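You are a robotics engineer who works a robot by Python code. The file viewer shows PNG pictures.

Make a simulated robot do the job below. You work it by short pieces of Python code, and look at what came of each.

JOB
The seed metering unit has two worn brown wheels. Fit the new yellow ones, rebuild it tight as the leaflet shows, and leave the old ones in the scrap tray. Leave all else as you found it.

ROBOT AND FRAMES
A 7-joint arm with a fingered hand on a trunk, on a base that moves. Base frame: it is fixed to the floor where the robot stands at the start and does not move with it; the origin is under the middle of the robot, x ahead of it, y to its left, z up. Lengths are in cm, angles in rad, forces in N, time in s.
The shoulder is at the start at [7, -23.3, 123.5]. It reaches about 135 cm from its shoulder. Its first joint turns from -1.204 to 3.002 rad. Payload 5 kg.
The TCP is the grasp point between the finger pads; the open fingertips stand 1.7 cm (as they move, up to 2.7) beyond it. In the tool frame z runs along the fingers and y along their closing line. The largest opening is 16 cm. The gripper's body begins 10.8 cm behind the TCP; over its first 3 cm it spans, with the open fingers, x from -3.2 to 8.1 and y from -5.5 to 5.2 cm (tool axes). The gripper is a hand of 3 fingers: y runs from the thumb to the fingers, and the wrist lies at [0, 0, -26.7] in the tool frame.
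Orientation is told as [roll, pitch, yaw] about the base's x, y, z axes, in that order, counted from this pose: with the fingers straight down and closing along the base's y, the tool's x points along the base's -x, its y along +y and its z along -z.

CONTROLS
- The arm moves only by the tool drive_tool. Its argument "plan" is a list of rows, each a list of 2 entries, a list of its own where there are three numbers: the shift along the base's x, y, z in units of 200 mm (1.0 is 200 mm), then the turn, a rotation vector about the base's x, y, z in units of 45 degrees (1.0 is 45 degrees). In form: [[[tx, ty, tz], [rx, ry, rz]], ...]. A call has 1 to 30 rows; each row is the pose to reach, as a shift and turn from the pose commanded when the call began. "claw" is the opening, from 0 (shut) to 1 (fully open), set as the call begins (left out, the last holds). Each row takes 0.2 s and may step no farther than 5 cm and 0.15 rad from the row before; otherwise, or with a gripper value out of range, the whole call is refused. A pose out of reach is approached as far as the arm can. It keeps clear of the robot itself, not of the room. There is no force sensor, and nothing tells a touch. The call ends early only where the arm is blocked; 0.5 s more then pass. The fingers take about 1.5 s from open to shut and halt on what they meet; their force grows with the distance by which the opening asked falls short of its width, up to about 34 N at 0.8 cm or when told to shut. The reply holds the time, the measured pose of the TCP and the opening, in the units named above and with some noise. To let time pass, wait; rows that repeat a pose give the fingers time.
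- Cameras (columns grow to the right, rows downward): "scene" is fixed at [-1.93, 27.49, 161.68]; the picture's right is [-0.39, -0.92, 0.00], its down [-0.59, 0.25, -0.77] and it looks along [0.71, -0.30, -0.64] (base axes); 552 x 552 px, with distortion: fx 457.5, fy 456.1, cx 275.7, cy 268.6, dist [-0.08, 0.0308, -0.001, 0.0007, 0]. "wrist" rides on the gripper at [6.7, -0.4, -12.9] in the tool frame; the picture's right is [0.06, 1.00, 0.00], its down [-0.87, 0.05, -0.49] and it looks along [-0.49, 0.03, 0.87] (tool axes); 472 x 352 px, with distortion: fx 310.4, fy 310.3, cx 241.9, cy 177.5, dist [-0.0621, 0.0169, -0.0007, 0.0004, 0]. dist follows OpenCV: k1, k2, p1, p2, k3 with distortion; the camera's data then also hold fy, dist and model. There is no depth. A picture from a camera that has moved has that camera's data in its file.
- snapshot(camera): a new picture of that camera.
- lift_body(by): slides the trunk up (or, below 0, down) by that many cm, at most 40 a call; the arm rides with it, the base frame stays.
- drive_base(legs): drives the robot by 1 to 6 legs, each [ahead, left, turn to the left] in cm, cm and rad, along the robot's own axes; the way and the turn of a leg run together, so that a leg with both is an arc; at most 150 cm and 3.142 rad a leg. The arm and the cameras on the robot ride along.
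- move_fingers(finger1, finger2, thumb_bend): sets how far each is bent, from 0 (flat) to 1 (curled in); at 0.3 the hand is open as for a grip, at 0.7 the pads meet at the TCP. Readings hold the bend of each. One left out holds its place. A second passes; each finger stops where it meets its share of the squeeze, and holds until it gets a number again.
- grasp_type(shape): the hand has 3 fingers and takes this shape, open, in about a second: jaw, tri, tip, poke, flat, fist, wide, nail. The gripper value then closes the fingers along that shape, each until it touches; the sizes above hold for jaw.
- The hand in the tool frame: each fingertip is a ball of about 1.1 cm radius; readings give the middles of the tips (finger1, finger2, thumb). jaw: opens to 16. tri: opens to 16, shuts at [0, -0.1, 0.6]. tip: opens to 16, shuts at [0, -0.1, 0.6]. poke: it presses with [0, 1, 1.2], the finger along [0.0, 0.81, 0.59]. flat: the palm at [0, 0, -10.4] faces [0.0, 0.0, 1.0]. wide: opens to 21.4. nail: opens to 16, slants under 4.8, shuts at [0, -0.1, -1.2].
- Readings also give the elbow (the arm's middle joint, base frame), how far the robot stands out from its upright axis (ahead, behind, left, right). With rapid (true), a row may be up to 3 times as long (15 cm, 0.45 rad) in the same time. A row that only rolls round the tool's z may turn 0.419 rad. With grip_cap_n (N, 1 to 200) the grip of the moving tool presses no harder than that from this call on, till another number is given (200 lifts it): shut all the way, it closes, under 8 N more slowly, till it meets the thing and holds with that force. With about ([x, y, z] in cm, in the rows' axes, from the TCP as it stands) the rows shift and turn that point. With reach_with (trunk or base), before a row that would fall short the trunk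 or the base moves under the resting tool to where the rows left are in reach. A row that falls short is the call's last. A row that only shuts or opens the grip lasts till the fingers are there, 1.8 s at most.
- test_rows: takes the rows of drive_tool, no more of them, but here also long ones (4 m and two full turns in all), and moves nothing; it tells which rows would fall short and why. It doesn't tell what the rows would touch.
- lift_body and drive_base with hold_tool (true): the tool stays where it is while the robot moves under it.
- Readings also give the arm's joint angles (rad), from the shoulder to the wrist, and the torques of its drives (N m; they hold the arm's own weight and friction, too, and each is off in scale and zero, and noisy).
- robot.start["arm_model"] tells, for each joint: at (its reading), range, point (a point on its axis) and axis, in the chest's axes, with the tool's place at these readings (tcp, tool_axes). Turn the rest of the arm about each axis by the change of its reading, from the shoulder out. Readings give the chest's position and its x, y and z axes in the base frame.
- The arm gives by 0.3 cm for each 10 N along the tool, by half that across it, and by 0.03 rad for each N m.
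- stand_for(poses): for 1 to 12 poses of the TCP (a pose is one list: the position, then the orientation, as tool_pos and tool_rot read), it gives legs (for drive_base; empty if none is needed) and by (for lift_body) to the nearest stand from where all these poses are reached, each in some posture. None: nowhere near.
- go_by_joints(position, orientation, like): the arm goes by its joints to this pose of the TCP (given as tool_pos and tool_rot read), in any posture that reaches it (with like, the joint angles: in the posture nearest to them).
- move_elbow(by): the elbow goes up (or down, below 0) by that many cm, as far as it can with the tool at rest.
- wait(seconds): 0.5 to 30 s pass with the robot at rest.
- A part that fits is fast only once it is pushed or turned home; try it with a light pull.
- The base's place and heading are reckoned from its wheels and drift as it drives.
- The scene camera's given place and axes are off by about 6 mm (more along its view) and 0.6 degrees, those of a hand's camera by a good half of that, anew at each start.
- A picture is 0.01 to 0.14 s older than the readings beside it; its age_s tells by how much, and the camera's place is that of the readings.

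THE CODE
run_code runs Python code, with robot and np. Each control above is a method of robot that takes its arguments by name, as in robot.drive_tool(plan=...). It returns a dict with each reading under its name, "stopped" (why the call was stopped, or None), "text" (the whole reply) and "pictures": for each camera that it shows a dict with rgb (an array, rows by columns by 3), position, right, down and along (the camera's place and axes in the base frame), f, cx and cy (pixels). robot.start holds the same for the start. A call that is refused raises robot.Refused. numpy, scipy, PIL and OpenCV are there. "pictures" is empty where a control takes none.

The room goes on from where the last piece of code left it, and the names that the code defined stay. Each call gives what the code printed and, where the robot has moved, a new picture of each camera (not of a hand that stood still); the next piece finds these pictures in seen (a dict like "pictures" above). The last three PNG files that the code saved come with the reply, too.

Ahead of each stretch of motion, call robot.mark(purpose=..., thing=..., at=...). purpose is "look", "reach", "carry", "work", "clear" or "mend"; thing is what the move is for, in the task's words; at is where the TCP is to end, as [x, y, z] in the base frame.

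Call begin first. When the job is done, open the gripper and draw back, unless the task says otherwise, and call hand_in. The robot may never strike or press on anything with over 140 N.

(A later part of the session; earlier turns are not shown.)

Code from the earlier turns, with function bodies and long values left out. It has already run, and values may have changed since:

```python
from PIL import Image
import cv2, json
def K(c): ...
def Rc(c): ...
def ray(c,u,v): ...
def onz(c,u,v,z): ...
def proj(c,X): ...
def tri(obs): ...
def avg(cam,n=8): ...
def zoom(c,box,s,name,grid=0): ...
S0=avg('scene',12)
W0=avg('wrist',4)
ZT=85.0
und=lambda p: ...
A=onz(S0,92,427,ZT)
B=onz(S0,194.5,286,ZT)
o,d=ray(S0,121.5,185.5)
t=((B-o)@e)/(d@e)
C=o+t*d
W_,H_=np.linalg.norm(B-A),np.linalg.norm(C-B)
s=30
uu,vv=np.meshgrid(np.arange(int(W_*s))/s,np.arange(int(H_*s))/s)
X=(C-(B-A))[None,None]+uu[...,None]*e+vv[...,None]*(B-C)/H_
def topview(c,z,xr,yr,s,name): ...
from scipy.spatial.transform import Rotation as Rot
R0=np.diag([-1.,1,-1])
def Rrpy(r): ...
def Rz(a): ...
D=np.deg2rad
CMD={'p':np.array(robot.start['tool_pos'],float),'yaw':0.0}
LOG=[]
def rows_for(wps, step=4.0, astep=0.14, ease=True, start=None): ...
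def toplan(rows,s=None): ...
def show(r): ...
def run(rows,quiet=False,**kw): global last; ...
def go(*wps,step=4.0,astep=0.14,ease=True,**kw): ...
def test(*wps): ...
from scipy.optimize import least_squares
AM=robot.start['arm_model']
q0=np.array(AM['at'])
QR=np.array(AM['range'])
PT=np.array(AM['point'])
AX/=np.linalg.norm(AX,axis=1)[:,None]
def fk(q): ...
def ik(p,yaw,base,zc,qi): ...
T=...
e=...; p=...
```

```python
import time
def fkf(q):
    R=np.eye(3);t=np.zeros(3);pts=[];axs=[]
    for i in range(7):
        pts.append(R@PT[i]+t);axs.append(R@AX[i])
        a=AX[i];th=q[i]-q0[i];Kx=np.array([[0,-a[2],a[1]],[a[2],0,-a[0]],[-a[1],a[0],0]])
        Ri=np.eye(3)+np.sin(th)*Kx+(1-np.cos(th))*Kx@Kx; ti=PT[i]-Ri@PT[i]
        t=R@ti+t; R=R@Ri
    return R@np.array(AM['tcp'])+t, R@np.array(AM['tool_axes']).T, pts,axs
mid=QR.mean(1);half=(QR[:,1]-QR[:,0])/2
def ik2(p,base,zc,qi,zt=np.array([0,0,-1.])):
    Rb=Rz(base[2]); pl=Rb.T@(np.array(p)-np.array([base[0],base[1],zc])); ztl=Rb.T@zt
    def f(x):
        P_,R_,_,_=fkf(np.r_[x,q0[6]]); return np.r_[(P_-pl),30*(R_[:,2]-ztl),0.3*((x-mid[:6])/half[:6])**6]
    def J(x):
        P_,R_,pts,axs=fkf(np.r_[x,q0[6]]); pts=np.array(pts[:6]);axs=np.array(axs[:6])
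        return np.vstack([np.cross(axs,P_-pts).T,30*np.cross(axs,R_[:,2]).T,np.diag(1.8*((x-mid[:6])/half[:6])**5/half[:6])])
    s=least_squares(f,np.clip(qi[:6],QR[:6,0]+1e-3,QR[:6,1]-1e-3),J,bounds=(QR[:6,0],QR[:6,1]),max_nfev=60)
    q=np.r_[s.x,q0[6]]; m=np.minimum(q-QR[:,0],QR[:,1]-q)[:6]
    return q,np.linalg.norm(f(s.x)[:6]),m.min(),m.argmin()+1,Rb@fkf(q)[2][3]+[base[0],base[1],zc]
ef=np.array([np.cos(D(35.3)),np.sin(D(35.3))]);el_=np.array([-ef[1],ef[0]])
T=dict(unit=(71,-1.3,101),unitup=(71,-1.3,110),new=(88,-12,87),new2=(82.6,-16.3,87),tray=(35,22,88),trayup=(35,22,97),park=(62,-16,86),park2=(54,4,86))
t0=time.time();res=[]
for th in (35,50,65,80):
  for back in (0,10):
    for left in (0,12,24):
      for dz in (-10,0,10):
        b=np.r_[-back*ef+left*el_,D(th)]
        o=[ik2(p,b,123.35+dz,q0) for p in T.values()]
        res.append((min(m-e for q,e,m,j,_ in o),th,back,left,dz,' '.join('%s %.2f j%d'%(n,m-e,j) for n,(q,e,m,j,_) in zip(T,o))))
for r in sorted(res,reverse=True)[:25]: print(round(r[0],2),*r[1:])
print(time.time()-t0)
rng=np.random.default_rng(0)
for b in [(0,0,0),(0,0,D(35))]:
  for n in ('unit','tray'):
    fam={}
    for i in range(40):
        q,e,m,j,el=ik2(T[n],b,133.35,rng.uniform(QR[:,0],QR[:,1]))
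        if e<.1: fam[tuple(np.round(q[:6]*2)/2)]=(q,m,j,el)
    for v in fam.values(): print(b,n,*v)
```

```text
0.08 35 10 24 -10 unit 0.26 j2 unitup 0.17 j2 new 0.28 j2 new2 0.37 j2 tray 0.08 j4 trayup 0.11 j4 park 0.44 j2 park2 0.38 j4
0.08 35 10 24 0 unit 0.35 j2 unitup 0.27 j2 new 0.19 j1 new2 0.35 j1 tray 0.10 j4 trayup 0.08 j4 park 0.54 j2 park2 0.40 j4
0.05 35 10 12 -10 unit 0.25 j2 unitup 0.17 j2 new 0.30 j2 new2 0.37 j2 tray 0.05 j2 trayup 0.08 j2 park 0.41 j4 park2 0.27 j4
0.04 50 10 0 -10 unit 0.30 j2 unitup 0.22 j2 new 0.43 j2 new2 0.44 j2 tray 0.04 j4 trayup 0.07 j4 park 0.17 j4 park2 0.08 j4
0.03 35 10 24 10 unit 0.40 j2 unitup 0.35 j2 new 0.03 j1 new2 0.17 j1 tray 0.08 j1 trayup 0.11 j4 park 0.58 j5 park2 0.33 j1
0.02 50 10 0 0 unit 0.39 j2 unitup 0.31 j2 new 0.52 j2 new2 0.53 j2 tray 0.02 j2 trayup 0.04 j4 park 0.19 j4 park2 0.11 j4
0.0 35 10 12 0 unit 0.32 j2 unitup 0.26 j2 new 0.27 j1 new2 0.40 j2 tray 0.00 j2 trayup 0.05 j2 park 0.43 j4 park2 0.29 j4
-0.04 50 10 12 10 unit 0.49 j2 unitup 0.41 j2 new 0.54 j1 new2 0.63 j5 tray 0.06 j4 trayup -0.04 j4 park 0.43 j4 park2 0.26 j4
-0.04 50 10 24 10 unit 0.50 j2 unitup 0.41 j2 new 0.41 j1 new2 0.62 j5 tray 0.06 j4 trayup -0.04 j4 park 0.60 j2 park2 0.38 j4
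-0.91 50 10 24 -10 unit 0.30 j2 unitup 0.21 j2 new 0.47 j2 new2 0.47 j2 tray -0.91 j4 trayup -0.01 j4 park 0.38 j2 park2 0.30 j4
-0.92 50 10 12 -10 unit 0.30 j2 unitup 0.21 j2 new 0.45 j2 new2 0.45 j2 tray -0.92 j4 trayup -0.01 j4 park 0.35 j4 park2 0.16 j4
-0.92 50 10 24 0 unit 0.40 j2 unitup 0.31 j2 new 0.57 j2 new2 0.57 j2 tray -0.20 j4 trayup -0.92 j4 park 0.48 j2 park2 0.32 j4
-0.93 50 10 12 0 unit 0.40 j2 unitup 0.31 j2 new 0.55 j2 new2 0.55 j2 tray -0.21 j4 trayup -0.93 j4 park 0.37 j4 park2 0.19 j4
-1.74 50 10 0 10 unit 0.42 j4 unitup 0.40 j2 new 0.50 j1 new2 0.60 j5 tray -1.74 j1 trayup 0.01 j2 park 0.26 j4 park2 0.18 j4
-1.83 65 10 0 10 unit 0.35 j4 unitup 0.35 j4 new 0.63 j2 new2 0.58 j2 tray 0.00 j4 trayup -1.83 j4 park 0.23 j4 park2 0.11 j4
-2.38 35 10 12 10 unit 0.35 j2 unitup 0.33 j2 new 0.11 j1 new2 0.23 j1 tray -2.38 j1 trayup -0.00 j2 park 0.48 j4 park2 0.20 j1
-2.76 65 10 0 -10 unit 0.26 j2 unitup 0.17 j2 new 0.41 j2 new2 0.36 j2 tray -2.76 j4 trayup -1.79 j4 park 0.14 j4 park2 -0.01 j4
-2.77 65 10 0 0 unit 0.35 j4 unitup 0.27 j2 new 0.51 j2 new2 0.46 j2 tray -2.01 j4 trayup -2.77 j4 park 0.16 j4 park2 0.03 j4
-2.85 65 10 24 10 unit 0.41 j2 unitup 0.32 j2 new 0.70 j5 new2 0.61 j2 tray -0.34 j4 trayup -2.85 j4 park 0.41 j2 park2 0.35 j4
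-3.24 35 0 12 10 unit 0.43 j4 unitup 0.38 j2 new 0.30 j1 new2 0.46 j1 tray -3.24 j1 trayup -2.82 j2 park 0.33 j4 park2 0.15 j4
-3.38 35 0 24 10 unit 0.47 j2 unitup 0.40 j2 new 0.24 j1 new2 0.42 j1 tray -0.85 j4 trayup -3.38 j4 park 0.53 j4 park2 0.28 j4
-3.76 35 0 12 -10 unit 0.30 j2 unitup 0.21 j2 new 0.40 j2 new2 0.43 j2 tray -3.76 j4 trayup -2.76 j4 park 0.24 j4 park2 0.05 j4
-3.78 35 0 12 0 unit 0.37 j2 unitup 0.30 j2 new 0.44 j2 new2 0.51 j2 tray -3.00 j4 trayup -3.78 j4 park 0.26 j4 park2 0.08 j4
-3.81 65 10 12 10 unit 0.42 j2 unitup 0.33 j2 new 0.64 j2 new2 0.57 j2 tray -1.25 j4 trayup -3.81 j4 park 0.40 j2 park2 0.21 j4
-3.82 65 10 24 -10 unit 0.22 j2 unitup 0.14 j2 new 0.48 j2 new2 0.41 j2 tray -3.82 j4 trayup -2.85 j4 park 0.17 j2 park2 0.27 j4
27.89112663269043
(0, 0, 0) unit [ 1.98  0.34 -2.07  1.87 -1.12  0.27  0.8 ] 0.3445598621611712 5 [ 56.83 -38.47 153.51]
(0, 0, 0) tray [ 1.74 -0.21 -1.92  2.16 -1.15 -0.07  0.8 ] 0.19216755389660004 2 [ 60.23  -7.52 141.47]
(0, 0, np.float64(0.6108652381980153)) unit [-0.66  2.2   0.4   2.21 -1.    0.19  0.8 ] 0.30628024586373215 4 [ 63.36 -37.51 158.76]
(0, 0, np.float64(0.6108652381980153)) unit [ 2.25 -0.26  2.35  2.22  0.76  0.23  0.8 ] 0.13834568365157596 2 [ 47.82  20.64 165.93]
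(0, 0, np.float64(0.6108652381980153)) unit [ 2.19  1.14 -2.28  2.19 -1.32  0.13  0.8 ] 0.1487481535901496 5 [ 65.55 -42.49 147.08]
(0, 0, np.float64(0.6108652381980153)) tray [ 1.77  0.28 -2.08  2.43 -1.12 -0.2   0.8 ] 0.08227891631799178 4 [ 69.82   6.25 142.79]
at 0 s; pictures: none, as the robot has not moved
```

```python
qB=np.array([1.98,0.34,-2.07,1.87,-1.12,0.27,0.8])
T['tray']=(33.3,24.3,87.5);T['trayup']=(33.3,24.3,97);T['park3']=(55,-12,86);T['park4']=(46,2,86);T['newup']=(88,-12,108)
for dz in (0,5,10,15,20):
    o=[ik2(p,(0,0,0),123.35+dz,qB) for p in T.values()]
    print(dz,' '.join('%s %.2f j%d'%(n,m-e,j) for n,(q,e,m,j,_) in zip(T,o)))
    if dz==10:
        for n,(q,e,m,j,el) in zip(T,o): print('   ',n,q,el)
print('rack wheel',tri([(S0,427,277),(W0,263,74)]))
for tgt in [(60,-20,120),(55,-30,125)]:
  for dz in (10,):
    qt=ik2(tgt,(0,0,0),123.35+dz,qB)[0]
    for t in np.linspace(0,1,11):
        q=q0+(qt-q0)*t;P_,R_,pts,_=fkf(q);off=np.array([0.35,-.64,123.35+dz])
        print(round(t,1),'tcp',P_+off,'z',R_[:,2],'elbow',pts[3]+off,'wrist',pts[5]+off)
zoom(S0,(372,0,552,300),4,'a.png',20)
```

```text
0 unit 0.34 j5 unitup 0.33 j5 new 0.30 j5 new2 0.30 j5 tray 0.17 j2 trayup 0.22 j2 park 0.31 j5 park2 0.33 j4 park3 0.22 j4 park4 0.15 j4 newup 0.25 j5
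5 unit 0.34 j5 unitup 0.34 j5 new 0.31 j5 new2 0.31 j5 tray 0.15 j2 trayup 0.19 j2 park 0.31 j5 park2 0.36 j4 park3 0.25 j4 park4 0.18 j4 newup 0.27 j5
10 unit 0.34 j5 unitup 0.34 j5 new 0.32 j5 new2 0.32 j5 tray 0.14 j2 trayup 0.16 j2 park 0.31 j5 park2 0.36 j5 park3 0.29 j4 park4 0.23 j4 newup 0.28 j5
    unit [ 1.98  0.34 -2.07  1.87 -1.12  0.27  0.8 ] [ 56.83 -38.47 153.51]
    unitup [ 2.12  0.34 -2.08  1.87 -1.12  0.41  0.8 ] [ 53.44 -38.27 160.62]
    new [ 1.7   0.37 -2.07  1.38 -1.15  0.21  0.8 ] [ 59.85 -40.12 139.11]
    new2 [ 1.72  0.5  -2.06  1.56 -1.15  0.14  0.8 ] [ 57.27 -46.48 139.72]
    tray [ 1.71 -0.26 -1.9   2.13 -1.18 -0.08  0.8 ] [ 59.63  -4.89 139.87]
    trayup [ 1.92 -0.23 -1.8   2.19 -1.12  0.1   0.8 ] [ 57.45  -6.02 151.02]
    park [ 1.73  0.64 -2.07  2.08 -1.15 -0.07  0.8 ] [ 53.18 -53.74 139.65]
    park2 [ 1.74  0.25 -2.05  2.12 -1.11 -0.08  0.8 ] [ 61.36 -33.22 141.35]
    park3 [ 1.73  0.58 -2.08  2.22 -1.15 -0.13  0.8 ] [ 55.07 -50.65 139.83]
    park4 [ 1.74  0.24 -2.06  2.29 -1.11 -0.16  0.8 ] [ 61.48 -32.75 141.11]
    newup [ 2.03  0.35 -2.17  1.45 -1.19  0.48  0.8 ] [ 55.81 -39.09 155.45]
15 unit 0.34 j5 unitup 0.34 j5 new 0.33 j5 new2 0.33 j5 tray 0.14 j2 trayup 0.15 j2 park 0.32 j5 park2 0.35 j5 park3 0.32 j5 park4 0.28 j4 newup 0.29 j5
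20 unit 0.34 j5 unitup 0.34 j5 new 0.34 j5 new2 0.34 j5 tray 0.14 j2 trayup 0.14 j2 park 0.33 j5 park2 0.35 j5 park3 0.33 j5 park4 0.33 j5 newup 0.30 j5
rack wheel (array([ 66.19, -44.58,  83.23]), [0.34, 0.34])
0.0 tcp [ 63.86 -47.47 125.96] z [ 0.01 -0.01 -1.  ] elbow [ 22.87 -61.05 172.2 ] wrist [ 63.72 -47.23 152.63]
0.1 tcp [ 58.24 -56.5  126.05] z [ 0.09  0.1  -0.99] elbow [ 11.84 -68.03 167.44] wrist [ 55.85 -59.27 152.47]
0.2 tcp [ 54.15 -59.91 122.14] z [ 0.16  0.25 -0.95] elbow [  4.63 -73.52 158.96] wrist [ 49.97 -66.64 147.61]
0.3 tcp [ 53.17 -57.84 116.78] z [ 0.19  0.41 -0.89] elbow [  2.41 -77.31 148.9 ] wrist [ 48.06 -68.82 140.54]
0.4 tcp [ 54.86 -51.3  112.5 ] z [ 0.18  0.55 -0.81] elbow [  5.27 -79.28 139.67] wrist [ 50.16 -66.07 134.21]
0.5 tcp [ 57.58 -42.03 110.66] z [ 0.11  0.65 -0.75] elbow [ 12.21 -79.4  133.46] wrist [ 54.68 -59.31 130.76]
0.6 tcp [ 59.6  -32.11 111.08] z [ 0.01  0.67 -0.74] elbow [ 21.4  -77.73 131.77] wrist [ 59.36 -50.04 130.83]
0.7 tcp [ 60.2  -23.66 112.66] z [-0.08  0.61 -0.79] elbow [ 30.57 -74.43 135.11] wrist [ 62.44 -40.   133.62]
0.8 tcp [ 59.9  -18.38 114.43] z [-0.13  0.47 -0.87] elbow [ 37.48 -69.7  142.98] wrist [ 63.27 -30.91 137.73]
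0.9 tcp [ 59.76 -17.31 116.47] z [-0.1   0.26 -0.96] elbow [ 40.36 -63.79 153.97] wrist [ 62.3  -24.18 142.12]
1.0 tcp [ 60.35 -20.64 120.  ] z [ 0.  0. -1.] elbow [ 38.24 -56.95 166.12] wrist [ 60.35 -20.64 146.67]
0.0 tcp [ 63.86 -47.47 125.96] z [ 0.01 -0.01 -1.  ] elbow [ 22.87 -61.05 172.2 ] wrist [ 63.72 -47.23 152.63]
0.1 tcp [ 57.49 -56.75 127.02] z [ 0.09  0.09 -0.99] elbow [ 11.12 -67.47 168.25] wrist [ 55.18 -59.11 153.49]
0.2 tcp [ 52.53 -60.5  123.87] z [ 0.15  0.23 -0.96] elbow [  3.07 -72.68 160.37] wrist [ 48.48 -66.61 149.52]
0.3 tcp [ 50.71 -58.99 119.01] z [ 0.19  0.38 -0.9 ] elbow [ -0.04 -76.5  150.71] wrist [ 45.71 -69.26 143.12]
0.4 tcp [ 51.73 -53.32 115.01] z [ 0.18  0.53 -0.83] elbow [  1.91 -78.81 141.74] wrist [ 47.04 -67.32 137.22]
0.5 tcp [ 53.99 -45.24 113.28] z [ 0.11  0.62 -0.78] elbow [  7.91 -79.59 135.68] wrist [ 50.96 -61.72 134.03]
0.6 tcp [ 55.85 -36.8  113.74] z [ 0.02  0.64 -0.77] elbow [ 16.08 -78.9  134.02] wrist [ 55.27 -53.88 134.22]
0.7 tcp [ 56.56 -29.98 115.47] z [-0.06  0.58 -0.81] elbow [ 24.11 -76.84 137.25] wrist [ 58.2  -45.44 137.14]
0.8 tcp [ 56.4  -26.29 117.71] z [-0.1   0.44 -0.89] elbow [ 29.74 -73.58 144.8 ] wrist [ 59.02 -38.   141.52]
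0.9 tcp [ 56.   -26.52 120.6 ] z [-0.07  0.24 -0.97] elbow [ 31.24 -69.31 155.16] wrist [ 57.94 -32.82 146.44]
1.0 tcp [ 55.35 -30.64 125.  ] z [ 0.  0. -1.] elbow [ 27.67 -64.2  166.26] wrist [ 55.35 -30.64 151.67]
at 0 s; pictures: a.png
```

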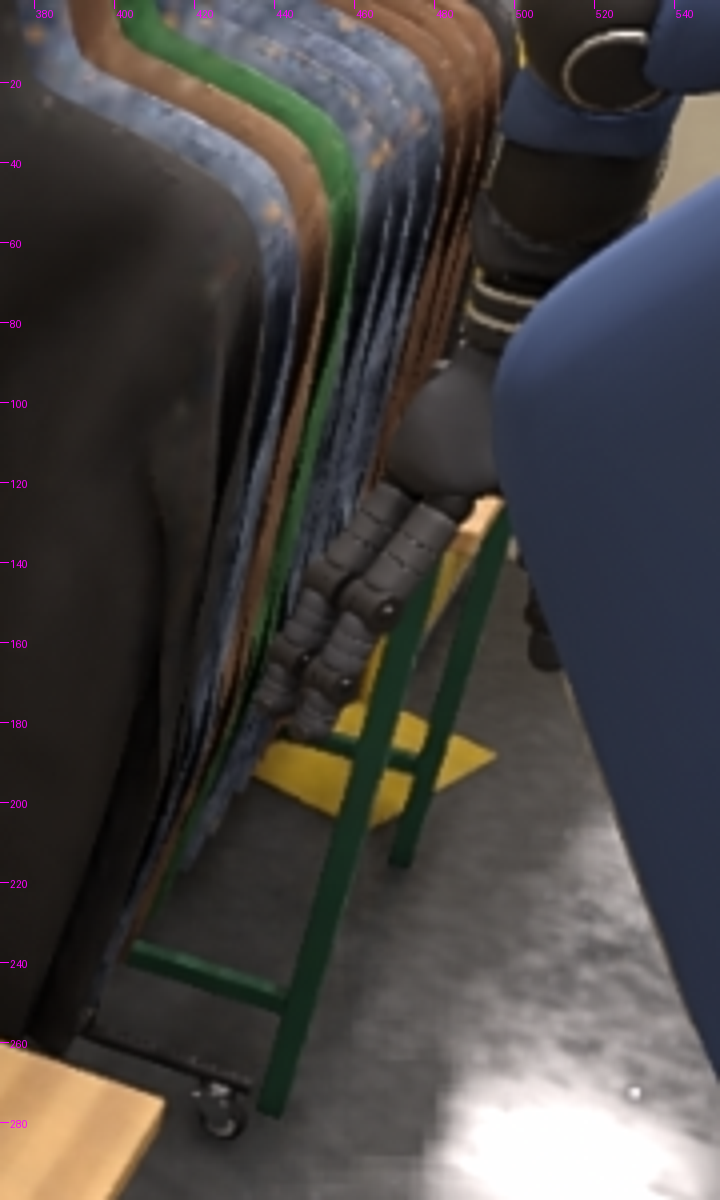

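```python
def yaw_of(R): 
    M=R@R0.T; return np.arctan2(M[1,0],M[0,0])
for n,p in list(T.items())+[('A',(60,-20,118))]:
    q=ik2(p,(0,0,0),133.35,qB)[0]; q[6]=0
    y=np.rad2deg(yaw_of(fkf(q)[1])); print(n,q,'yaw at q7=0: %.0f'%y,'range %.0f..%.0f'%(y-171,y+171))
```

```text
unit [ 1.98  0.34 -2.07  1.87 -1.12  0.27  0.  ] yaw at q7=0: 85 range -86..256
unitup [ 2.12  0.34 -2.08  1.87 -1.12  0.41  0.  ] yaw at q7=0: 85 range -86..256
new [ 1.7   0.37 -2.07  1.38 -1.15  0.21  0.  ] yaw at q7=0: 58 range -113..229
new2 [ 1.72  0.5  -2.06  1.56 -1.15  0.14  0.  ] yaw at q7=0: 61 range -110..232
tray [ 1.71 -0.26 -1.9   2.13 -1.18 -0.08  0.  ] yaw at q7=0: 135 range -36..306
trayup [ 1.92 -0.23 -1.8   2.19 -1.12  0.1   0.  ] yaw at q7=0: 138 range -33..309
park [ 1.73  0.64 -2.07  2.08 -1.15 -0.07  0.  ] yaw at q7=0: 80 range -91..251
park2 [ 1.74  0.25 -2.05  2.12 -1.11 -0.08  0.  ] yaw at q7=0: 104 range -67..275
park3 [ 1.73  0.58 -2.08  2.22 -1.15 -0.13  0.  ] yaw at q7=0: 90 range -81..261
park4 [ 1.74  0.24 -2.06  2.29 -1.11 -0.16  0.  ] yaw at q7=0: 113 range -58..284
newup [ 2.03  0.35 -2.17  1.45 -1.19  0.48  0.  ] yaw at q7=0: 61 range -110..232
A [ 2.38  0.71 -2.16  2.2  -1.2   0.47  0.  ] yaw at q7=0: 80 range -91..251
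at 0 s; pictures: none, as the robot has not moved
```

```python
robot.mark(purpose='reach',thing='grey cap nut of the seed metering unit',at=[71,-1.3,101.5])
r=robot.lift_body(by=10); print(r['text'])
qt=ik2((60,-14,119),(0,0,0),133.35,qB)[0]; qt[6]=0.8
r=robot.go_by_joints(position=[60,-14,119],orientation=[0,0,float(D(35))],like=[float(x) for x in qt]); print(r['text'])
CMD['p']=np.array([60,-14,119.]);CMD['yaw']=float(D(35));last=r
WA=avg('wrist',6); print({k:v for k,v in WA.items() if k!='rgb'})
zoom(WA,(0,0,472,352),3,'a.png',20)
```

```text
time: 1.8
tool_pos: [64.23, -47.96, 125.05]
tool_rot: [0.0, 0.001, 0.0]
width: 15.98
shape: jaw
bend: [0.3, 0.3, 0.3]
fingertips: [[1.53, 9.02, 0.66], [-1.51, 8.97, 0.66], [-0.02, -9.21, 0.52]]
joint angles: [-0.307, 2.382, 0.318, 1.96, -1.133, 0.651, 0.801]
joint torques: [28.53, 23.12, 8.4, -7.35, -0.12, 0.05, -0.08]
elbow: [22.9, -61.15, 171.91]
trunk travel left (down, up): [-72.5, 21.5]
robot x, y, heading: [-0.18, 0.07, -0.0]
stands out: [70.7, 28.0, 28.0, 72.1]
chest position: [0.59, -0.68, 133.25]
chest axes: [[1.0, 0.0, -0.0033], [0.0, 1.0, 0.0051], [0.0033, -0.0051, 1.0]]
time: 14.7
tool_pos: [60.0, -13.98, 119.03]
tool_rot: [0.007, -0.003, 0.61]
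width: 15.99
shape: jaw
bend: [0.3, 0.3, 0.3]
fingertips: [[1.49, 8.99, 0.54], [-1.41, 8.97, 0.64], [-0.02, -9.21, 0.52]]
joint angles: [2.323, 0.614, -2.019, 2.19, -1.227, 0.496, 0.92]
joint torques: [37.77, -6.21, 9.45, -6.47, -0.09, 0.11, -0.1]
elbow: [43.12, -52.74, 164.82]
trunk travel left (down, up): [-72.5, 21.5]
robot x, y, heading: [-0.18, 0.07, -0.0]
stands out: [67.0, 28.0, 28.0, 62.8]
chest position: [0.53, -0.39, 133.39]
chest axes: [[1.0, 0.0, -0.0038], [0.0, 1.0, 0.0036], [0.0038, -0.0036, 1.0]]
{'position': array([ 54.62, -18.18, 131.96]), 'right': array([-0.62,  0.78,  0.01]), 'down': array([0.68, 0.54, 0.49]), 'along': array([ 0.38,  0.31, -0.87]), 'f': 310.4, 'cx': 241.9, 'cy': 177.5, 'fy': 310.3, 'dist': array([-0.06,  0.02, -0.  ,  0.  ,  0.  ]), 'model': 'radial', 'age_s': 0.033, 'reading': {'stopped': None, 'taken': ''}}
at 15 s; pictures: scene, wrist, a.png
```

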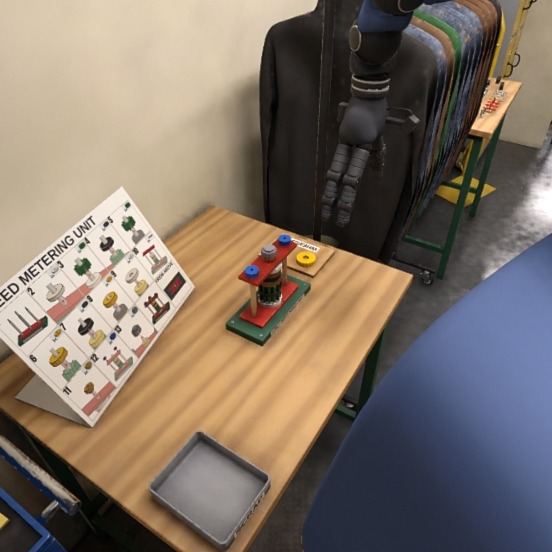

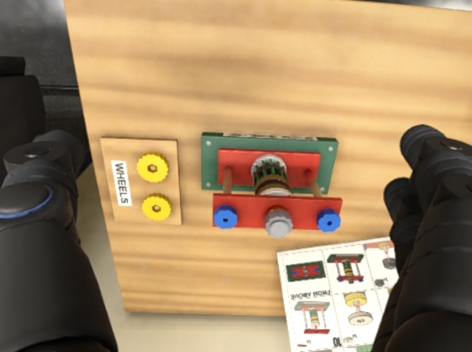

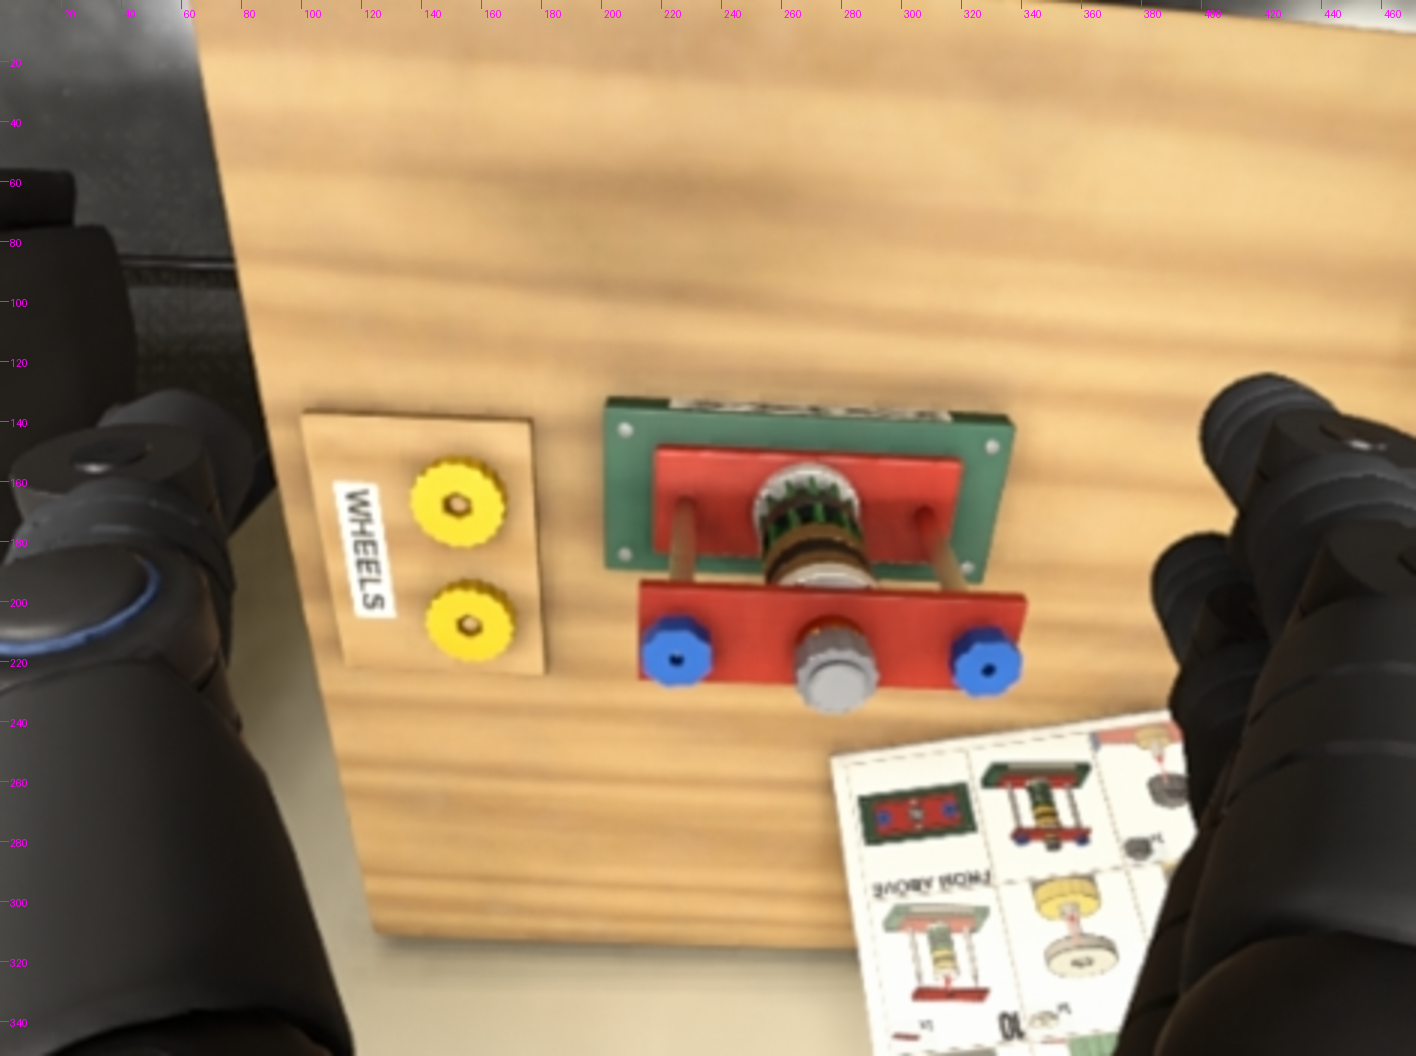

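```python
WA=avg('wrist',16)
zoom(WA,(125,140,185,230),12,'a.png',5)
zoom(WA,(195,125,350,245),9,'b.png',5)
im=Image.fromarray(WA['rgb']).crop((270,230,410,352)).rotate(180).resize((1120,976),Image.LANCZOS);im.save('c.png')
for n,a,b in [('nutL',(251.3,269.2),(329,222.5)),('nutR',(284.1,237.5),(225,219.3)),('cap',(268.3,247.5),(278.5,227.5)),('y1',(305.5,257),(152.3,167.5)),('screwFL',(260.3,334.6),(330.3,148.2)),('screwFR',(304.5,283.8),(208,142.5)),('screwBL',(232,321.3),(322,188.5))]:
    print(n,tri([(S0,*a),(WA,*b)]))
```

```text
nutL (array([ 66.09,   4.58, 102.15]), [0.14, 0.14])
nutR (array([ 73.21,  -5.79, 102.49]), [0.14, 0.14])
cap (array([ 69.68,  -0.65, 103.64]), [0.1, 0.1])
y1 (array([ 80.78, -15.14,  88.72]), [0.27, 0.27])
screwFL (array([61.25,  5.02, 87.67]), [0.34, 0.34])
screwFR (array([ 72.05, -10.64,  88.19]), [0.35, 0.35])
screwBL (array([67.32,  9.37, 87.68]), [0.28, 0.28])
at 15 s; pictures: a.png, b.png, c.png
```

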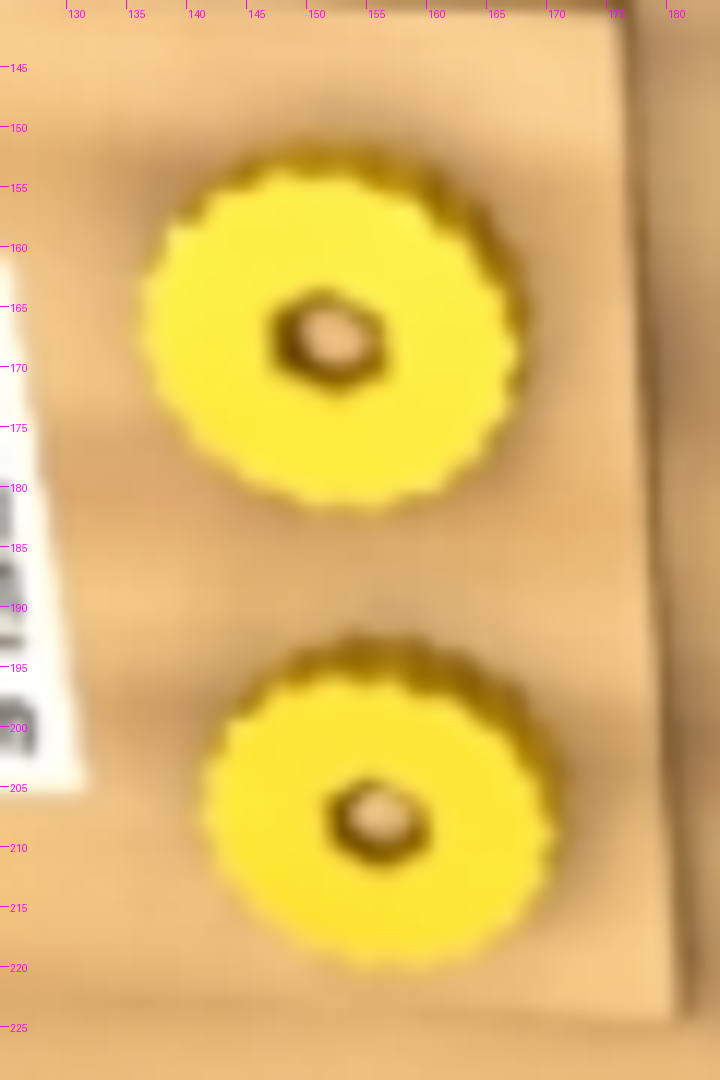

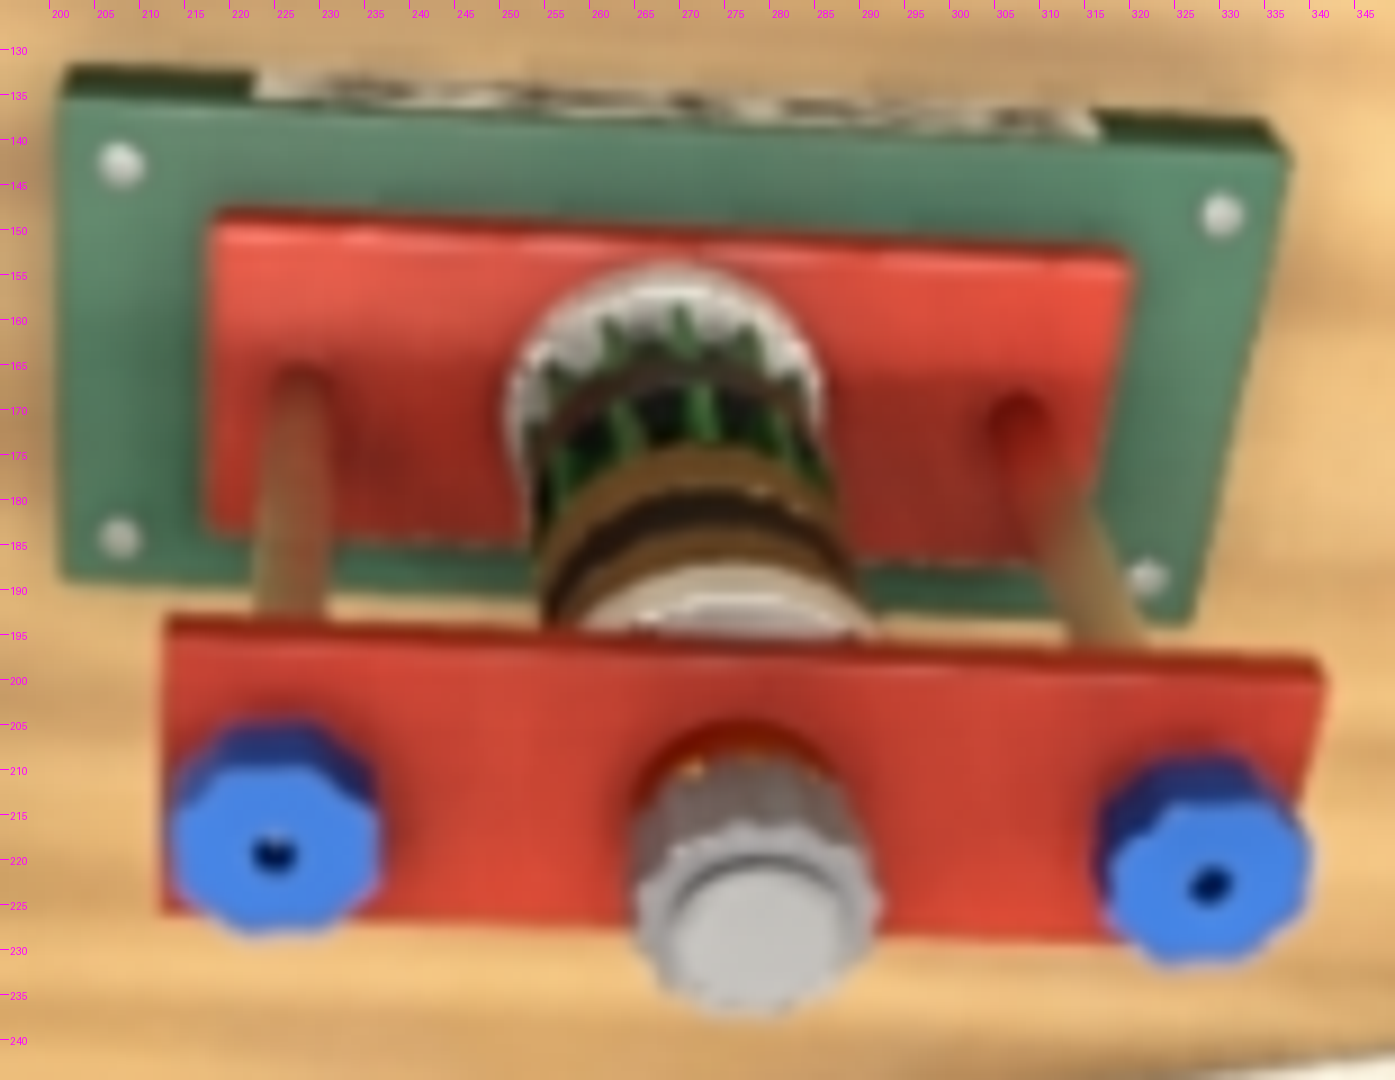

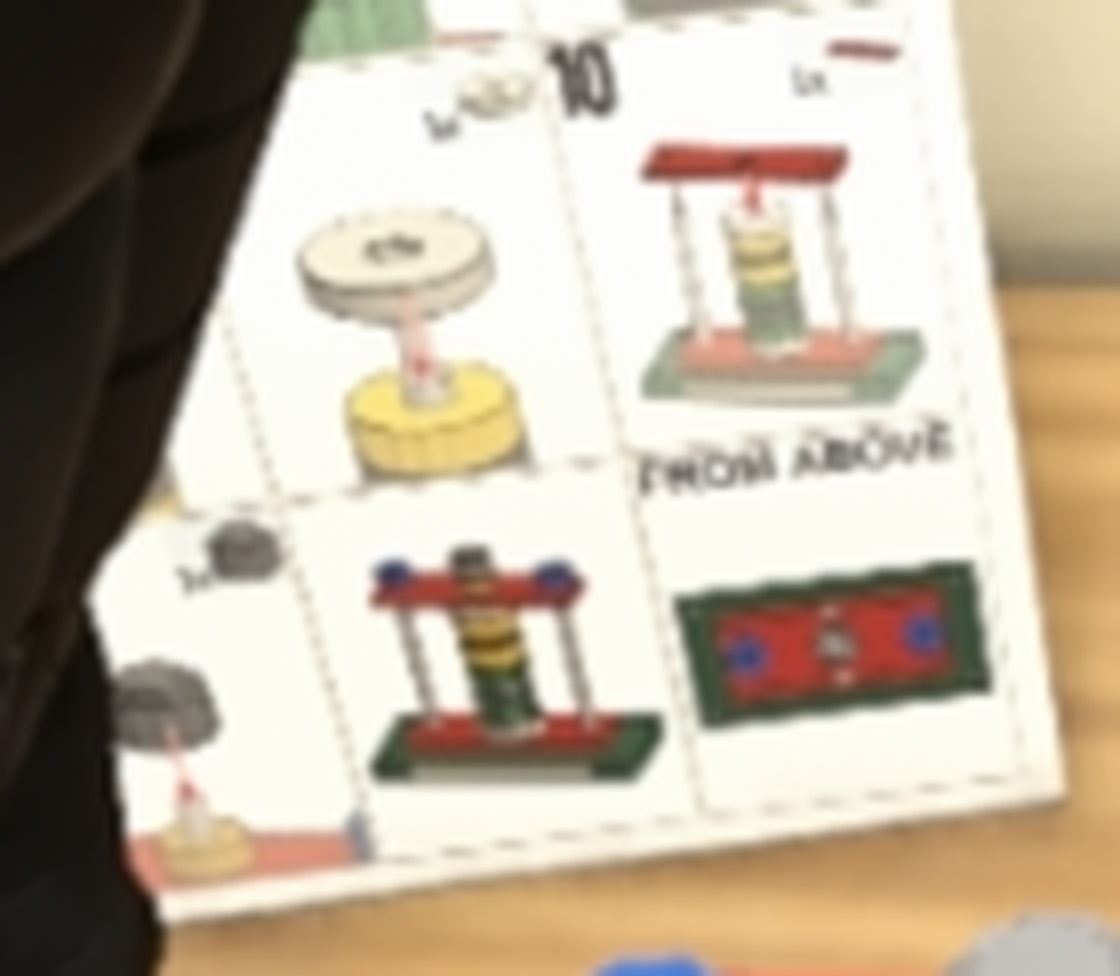

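```python
def avg(cam,n=8):
    cs=[robot.snapshot(camera=cam)['pictures'][cam] for i in range(n)]
    c=dict(cs[-1]); c['rgb']=np.clip(np.mean([x['rgb'].astype(float) for x in cs],0)+.5,0,255).astype(np.uint8)
    for k in('position','right','down','along'): c[k]=np.mean([x[k] for x in cs],0)
    c['sd']=np.std([x['position'] for x in cs],0)
    c['cmd']=np.r_[CMD['p'],CMD['yaw']]; c['last']={k:v for k,v in last.items() if k not in('pictures','text')}
    return c
WA=avg('wrist',10); print(WA['sd'],WA['position'])
r=robot.grasp_type(shape='tri'); print(r['fingertips'],r['width'],r['bend'])
go((67,-4,113,-15))
WB=avg('wrist',10)
go((70,-1,109,-70))
WC=avg('wrist',10)
zoom(WB,(0,0,472,352),3,'a.png',20);zoom(WC,(0,0,472,352),3,'b.png',20)
```

```text
[0. 0. 0.] [ 54.62 -18.18 131.96]
[[1.49, 8.99, 0.54], [-1.41, 8.97, 0.64], [-0.02, -9.21, 0.52]] 15.99 [0.3, 0.3, 0.3]
t 17.8 pos [66.92, -3.92, 113.16] rot [-0.001, 0.002, -0.263] w 15.99 stop None
  cmd [ 67.  -4. 113.] -15.0 tips [[1.49, 8.99, 0.54], [-1.41, 8.97, 0.64], [-0.02, -9.21, 0.52]] 
  q [2.15, 0.414, -1.986, 1.991, -1.204, 0.412, 1.808] tq [43.88, -0.95, 10.86, -5.34, 0.2, -0.24, -0.05]
t 20.1 pos [69.97, -0.9, 109.06] rot [-0.003, -0.004, -1.221] w 15.99 stop None
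  cmd [ 70.  -1. 109.] -70.0 tips [[1.49, 8.99, 0.54], [-1.41, 8.97, 0.64], [-0.02, -9.21, 0.52]] 
  q [2.025, 0.365, -1.925, 1.897, -1.267, 0.337, 2.73] tq [48.93, 1.13, 10.69, -3.88, 0.18, -0.1, -0.13]
at 20 s; pictures: scene, wrist, a.png, b.png
```

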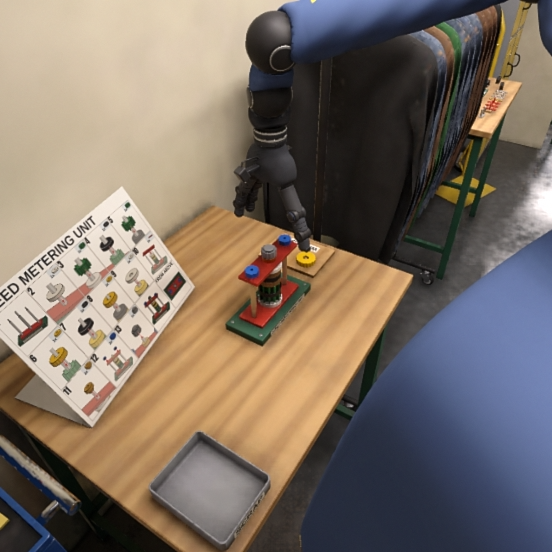

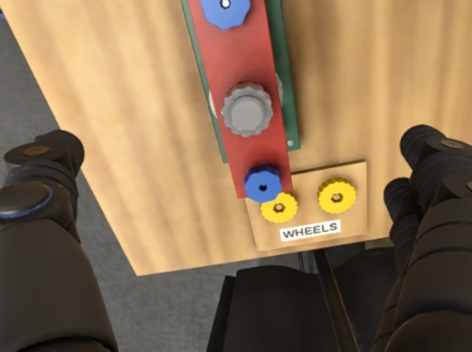

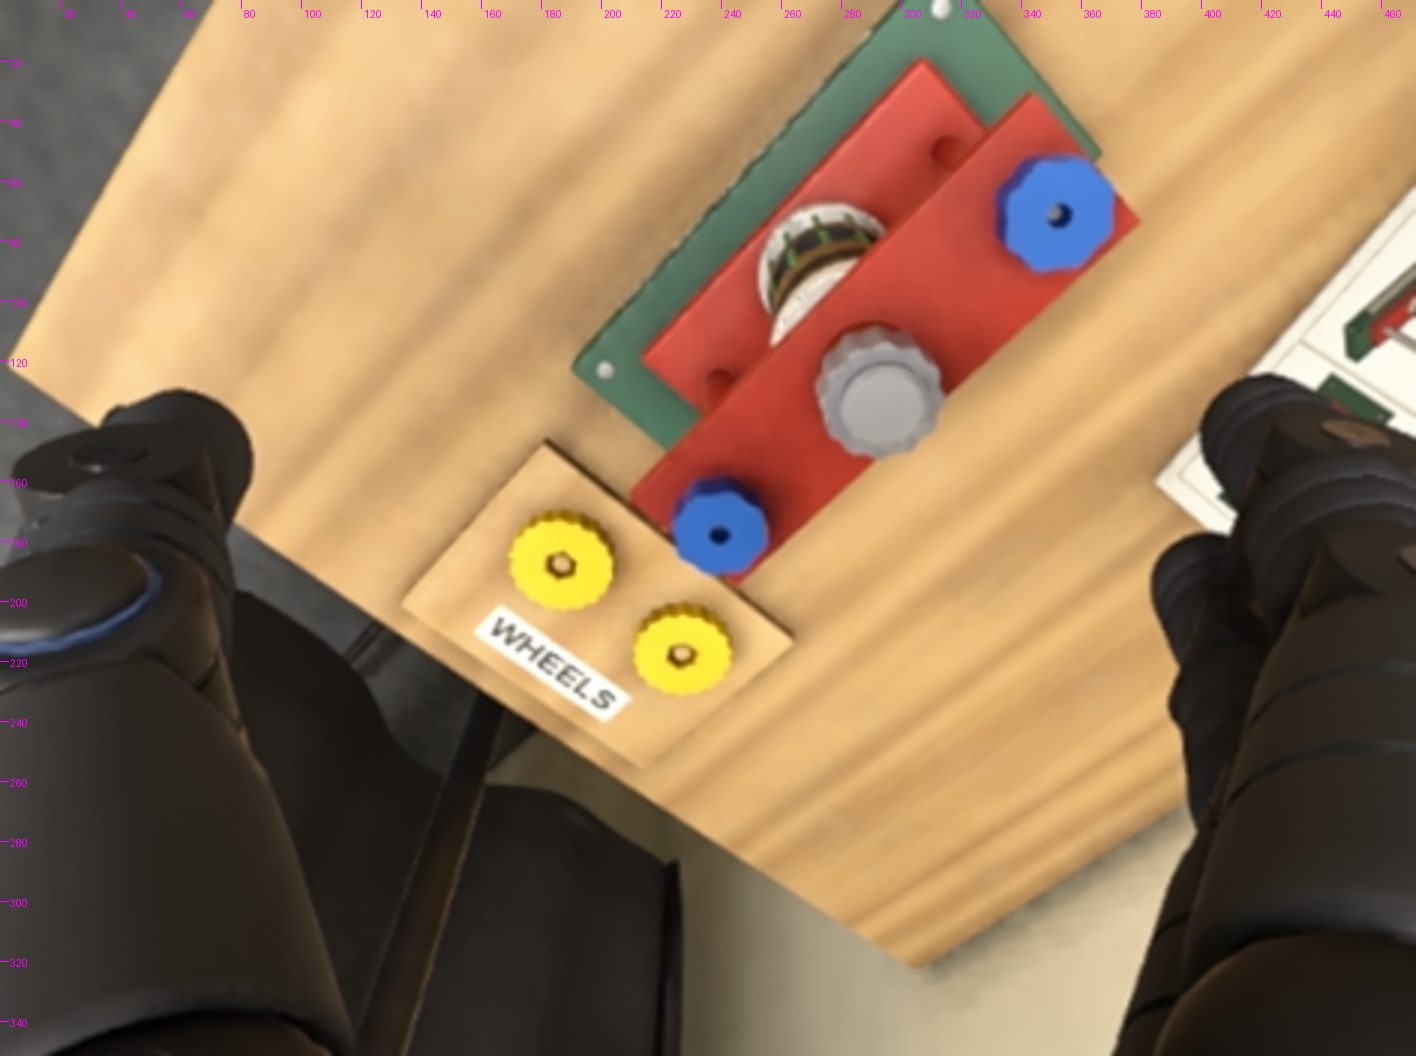

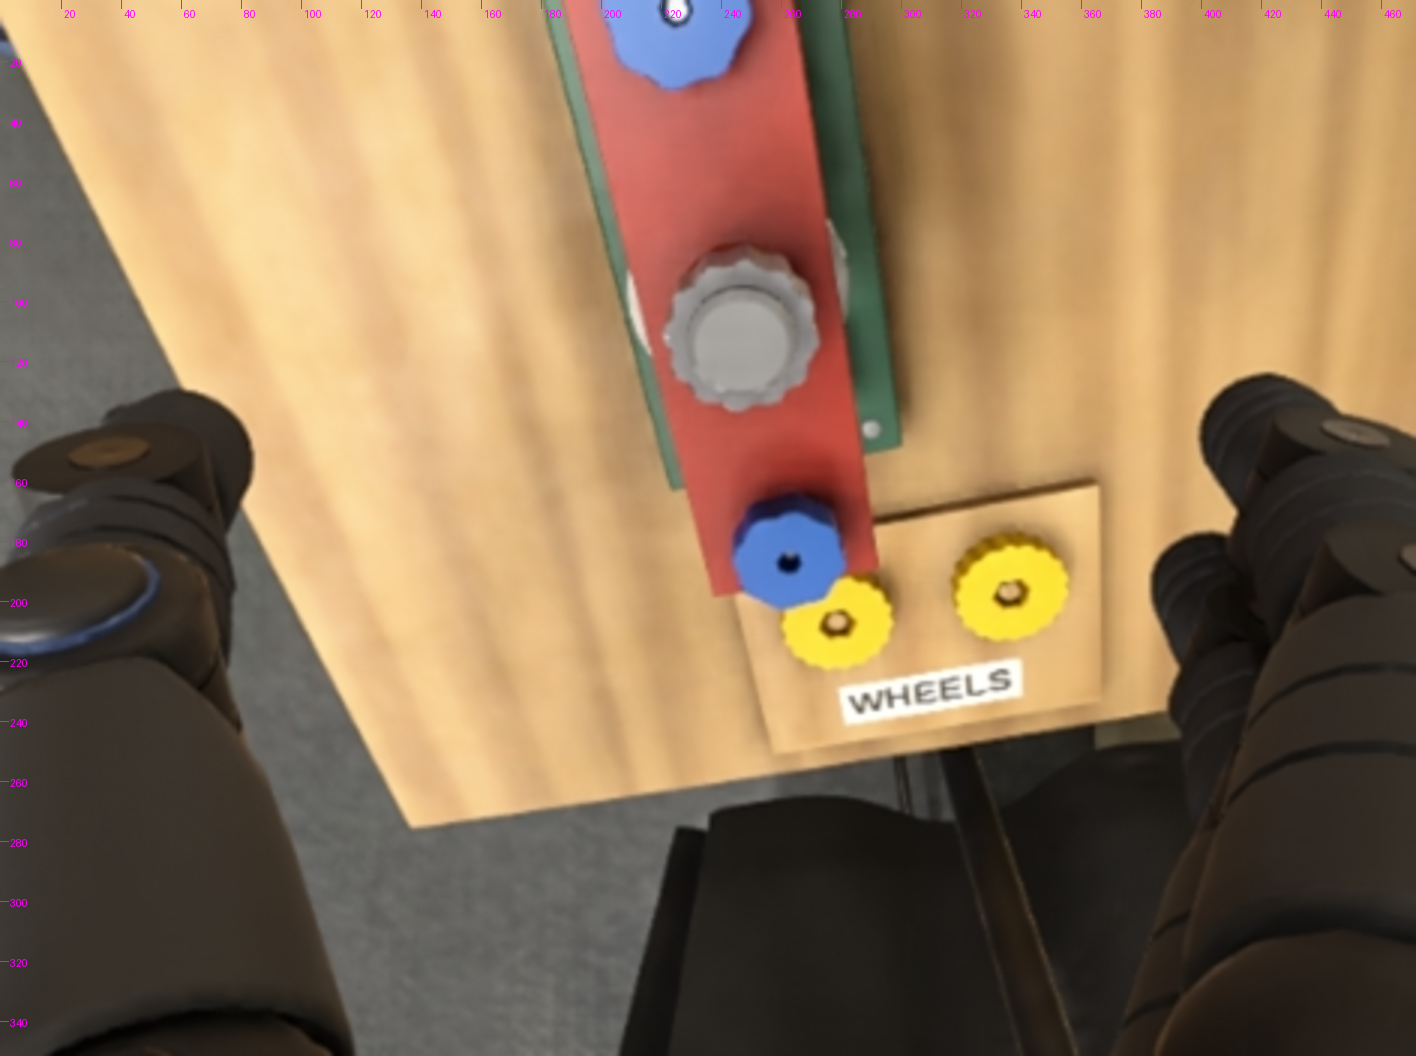

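```python
VIEWS={'A':WA,'B':WB,'C':WC,'S':S0,'0':W0}
OBS={
'A':dict(nutL=(328.9,222.9),nutR=(224.9,219.5),cap=(278.5,228.0),sFR=(207.9,142.7),sFL=(330.3,148.3),sBR=(207.8,184.3),sBL=(321.9,188.6),y1=(151.9,168),y2=(156,208.2),tfar=(124.5,310.5),leaf=(276.5,251.8),pFR=(212.6,194.9),pFL=(342.2,200),pBR=(212.3,225.9),bFR=(100.2,137.5),bFL=(176.2,139.5),bBL=(181.2,223.8)),
'B':dict(nutL=(352.7,71.2),nutR=(239.3,178),cap=(293.8,133.2),sFR=(201.2,122.8),sFL=(313.2,1.8),y1=(186.7,187.8),y2=(226.8,217.8),tfar=(305.5,322.2),tnear=(1.8,121.8),leaf=(384.5,159.8),pFR=(209.2,165.2),pFL=(343.5,30.5),pBL=(379.8,73.2),pBR=(245.5,194.8),bFR=(133.5,200.5),bFL=(181.2,146.8),bBL=(264.2,213.2)),
'C':dict(nutL=(224.8,2.8),nutR=(262.5,187.2),cap=(246.2,112.5),sBR=(289.8,142.5),y1=(278.5,207.2),y2=(336.5,197.2),tnear=(136.8,275.5),pFR=(237.5,198.5),pBR=(292.5,188.8),bBL=(365.5,161.2),bFR=(257.5,250.5)),
'S':dict(nutL=(251.3,269.2),nutR=(284.1,237.5),cap=(268.3,247.5),y1=(305.5,257),sFL=(260.3,334.6),sFR=(304.5,283.8),sBL=(232,321.3),tnear=(411.5,275.5),tfar=(213,206),leaf=(194.5,286),bFR=(334,250.5),bFL=(312.5,275.3),pBL=(237.5,276),pFL=(256.5,283),pFR=(296.5,243.5)),
'0':dict(tnear=(303.5,88.5),bFR=(375,194))}
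LEVEL=[['nutL','nutR'],['sFR','sFL','sBR','sBL'],['y1','y2'],['tfar','tnear'],['pFR','pFL','pBR','pBL'],['bFR','bFL','bBL']]
def adj(c,x):
    c=dict(c);R=Rc(c); 
    c['position']=np.array(c['position'])+R.T@x[:3]
    R2=Rot.from_rotvec(x[3:6]).as_matrix()@R
    c['right'],c['down'],c['along']=R2; return c
def BA(sp=0.05,sr=0.002,verbose=True):
    global MW,MS,PTS,VN
    names=sorted({n for v in OBS.values() for n in v if sum(n in w for w in OBS.values())>1})
    wv=[k for k in OBS if not k.startswith('S')]
    X0=np.array([tri([(VIEWS[k],*OBS[k][n]) for k in OBS if n in OBS[k]])[0] for n in names])
    def unpack(x): return x[:6],x[6:12],x[12:12+6*len(wv)].reshape(-1,6),x[12+6*len(wv):].reshape(-1,3)
    def f(x,pr=False):
        mw,ms,vn,X=unpack(x);r=[]
        for k in OBS:
            c=adj(VIEWS[k],ms) if k.startswith('S') else adj(VIEWS[k],mw+vn[wv.index(k)])
            ns=[n for n in OBS[k] if n in names]
            e=proj(c,X[[names.index(n) for n in ns]])-np.array([OBS[k][n] for n in ns])
            if pr: print(k,'rms %.2f'%np.sqrt((e**2).mean()),{n:tuple(np.round(a,1).tolist()) for n,a in zip(ns,e) if np.abs(a).max()>.8})
            r.append(e.ravel()/0.4)
        r+=[mw[:3]/.3,mw[3:]/.006,ms[:3]/.7,ms[3:]/.01,(vn[:,:3]/sp).ravel(),(vn[:,3:]/sr).ravel()]
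        for L in LEVEL:
            z=X[[names.index(n) for n in L if n in names],2]; r.append((z-z.mean())/.02)
        return np.concatenate(r)
    s=least_squares(f,np.r_[np.zeros(12+6*len(wv)),X0.ravel()],loss='soft_l1',f_scale=2,x_scale='jac')
    MW,MS,vn,X=unpack(s.x);PTS=dict(zip(names,X));VN=dict(zip(wv,vn))
    sd=np.sqrt(np.diag(np.linalg.inv(s.jac.T@s.jac)));sw,_,_,sX=unpack(sd)
    if verbose:
        f(s.x,True);print('MW',MW[:3],np.rad2deg(MW[3:]),'sd',sw[:3],np.rad2deg(sw[3:]));print('MS',MS[:3],np.rad2deg(MS[3:]))
        for k in wv: print(' vn',k,VN[k][:3],np.rad2deg(VN[k][3:]))
        for n,a,b in zip(names,X,sX): print(n,a,b)
BA()
print(np.linalg.norm(PTS['nutL']-PTS['nutR']),(PTS['nutL']+PTS['nutR'])/2,np.rad2deg(np.arctan2(*(PTS['nutL']-PTS['nutR'])[1::-1])))
print(np.linalg.norm(PTS['pFL']-PTS['pFR']),np.linalg.norm(PTS['pBR']-PTS['pFR']))
```

```text
A rms 0.23 {}
B rms 0.19 {}
C rms 0.17 {}
S rms 0.30 {}
0 rms 0.11 {}
MW [ 0.02 -0.13 -0.07] [-0.3  -0.3  -0.19] sd [0.08 0.17 0.26] [0.13 0.12 0.16]
MS [-0.11  0.75 -0.87] [ 0.    0.4  -0.29]
 vn A [-0.    0.02  0.01] [-0.04 -0.02  0.05]
 vn B [-0.03 -0.04 -0.  ] [-0.   -0.02 -0.05]
 vn C [ 0.02  0.02 -0.01] [-0.    0.05 -0.04]
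 vn 0 [ 0.  0. -0.] [ 0.02 -0.04  0.01]
bBL [89.59 -4.44 85.31] [0.13 0.1  0.34]
bFL [ 75.74 -14.2   85.31] [0.1  0.09 0.34]
bFR [ 83.   -24.27  85.31] [0.11 0.1  0.34]
cap [ 69.89   0.06 102.58] [0.08 0.08 0.32]
leaf [83.99 14.71 85.05] [0.18 0.16 0.38]
nutL [ 66.2    5.32 101.3 ] [0.09 0.1  0.32]
nutR [ 73.68  -5.24 101.3 ] [0.08 0.07 0.32]
pBL [67.2   8.13 99.61] [0.1  0.12 0.32]
pBR [76.6  -5.23 99.62] [0.08 0.08 0.32]
pFL [63.32  5.3  99.62] [0.1  0.11 0.32]
pFR [72.68 -7.97 99.61] [0.07 0.07 0.32]
sBL [67.36 10.24 86.58] [0.13 0.14 0.34]
sBR [78.68 -5.74 86.58] [0.1  0.09 0.34]
sFL [61.17  5.86 86.58] [0.12 0.12 0.34]
sFR [ 72.48 -10.17  86.58] [0.1  0.09 0.34]
tfar [120.35  -0.68  84.27] [0.28 0.18 0.34]
tnear [ 66.93 -38.7   84.27] [0.12 0.12 0.34]
y1 [ 81.69 -14.85  86.8 ] [0.11 0.09 0.35]
y2 [ 88.21 -10.24  86.8 ] [0.13 0.1  0.35]
12.949613755824048 [ 69.94   0.04 101.3 ] 125.29785840060681
16.24364762255673 4.784599345324768
at 20 s; pictures: none, as the robot has not moved
```

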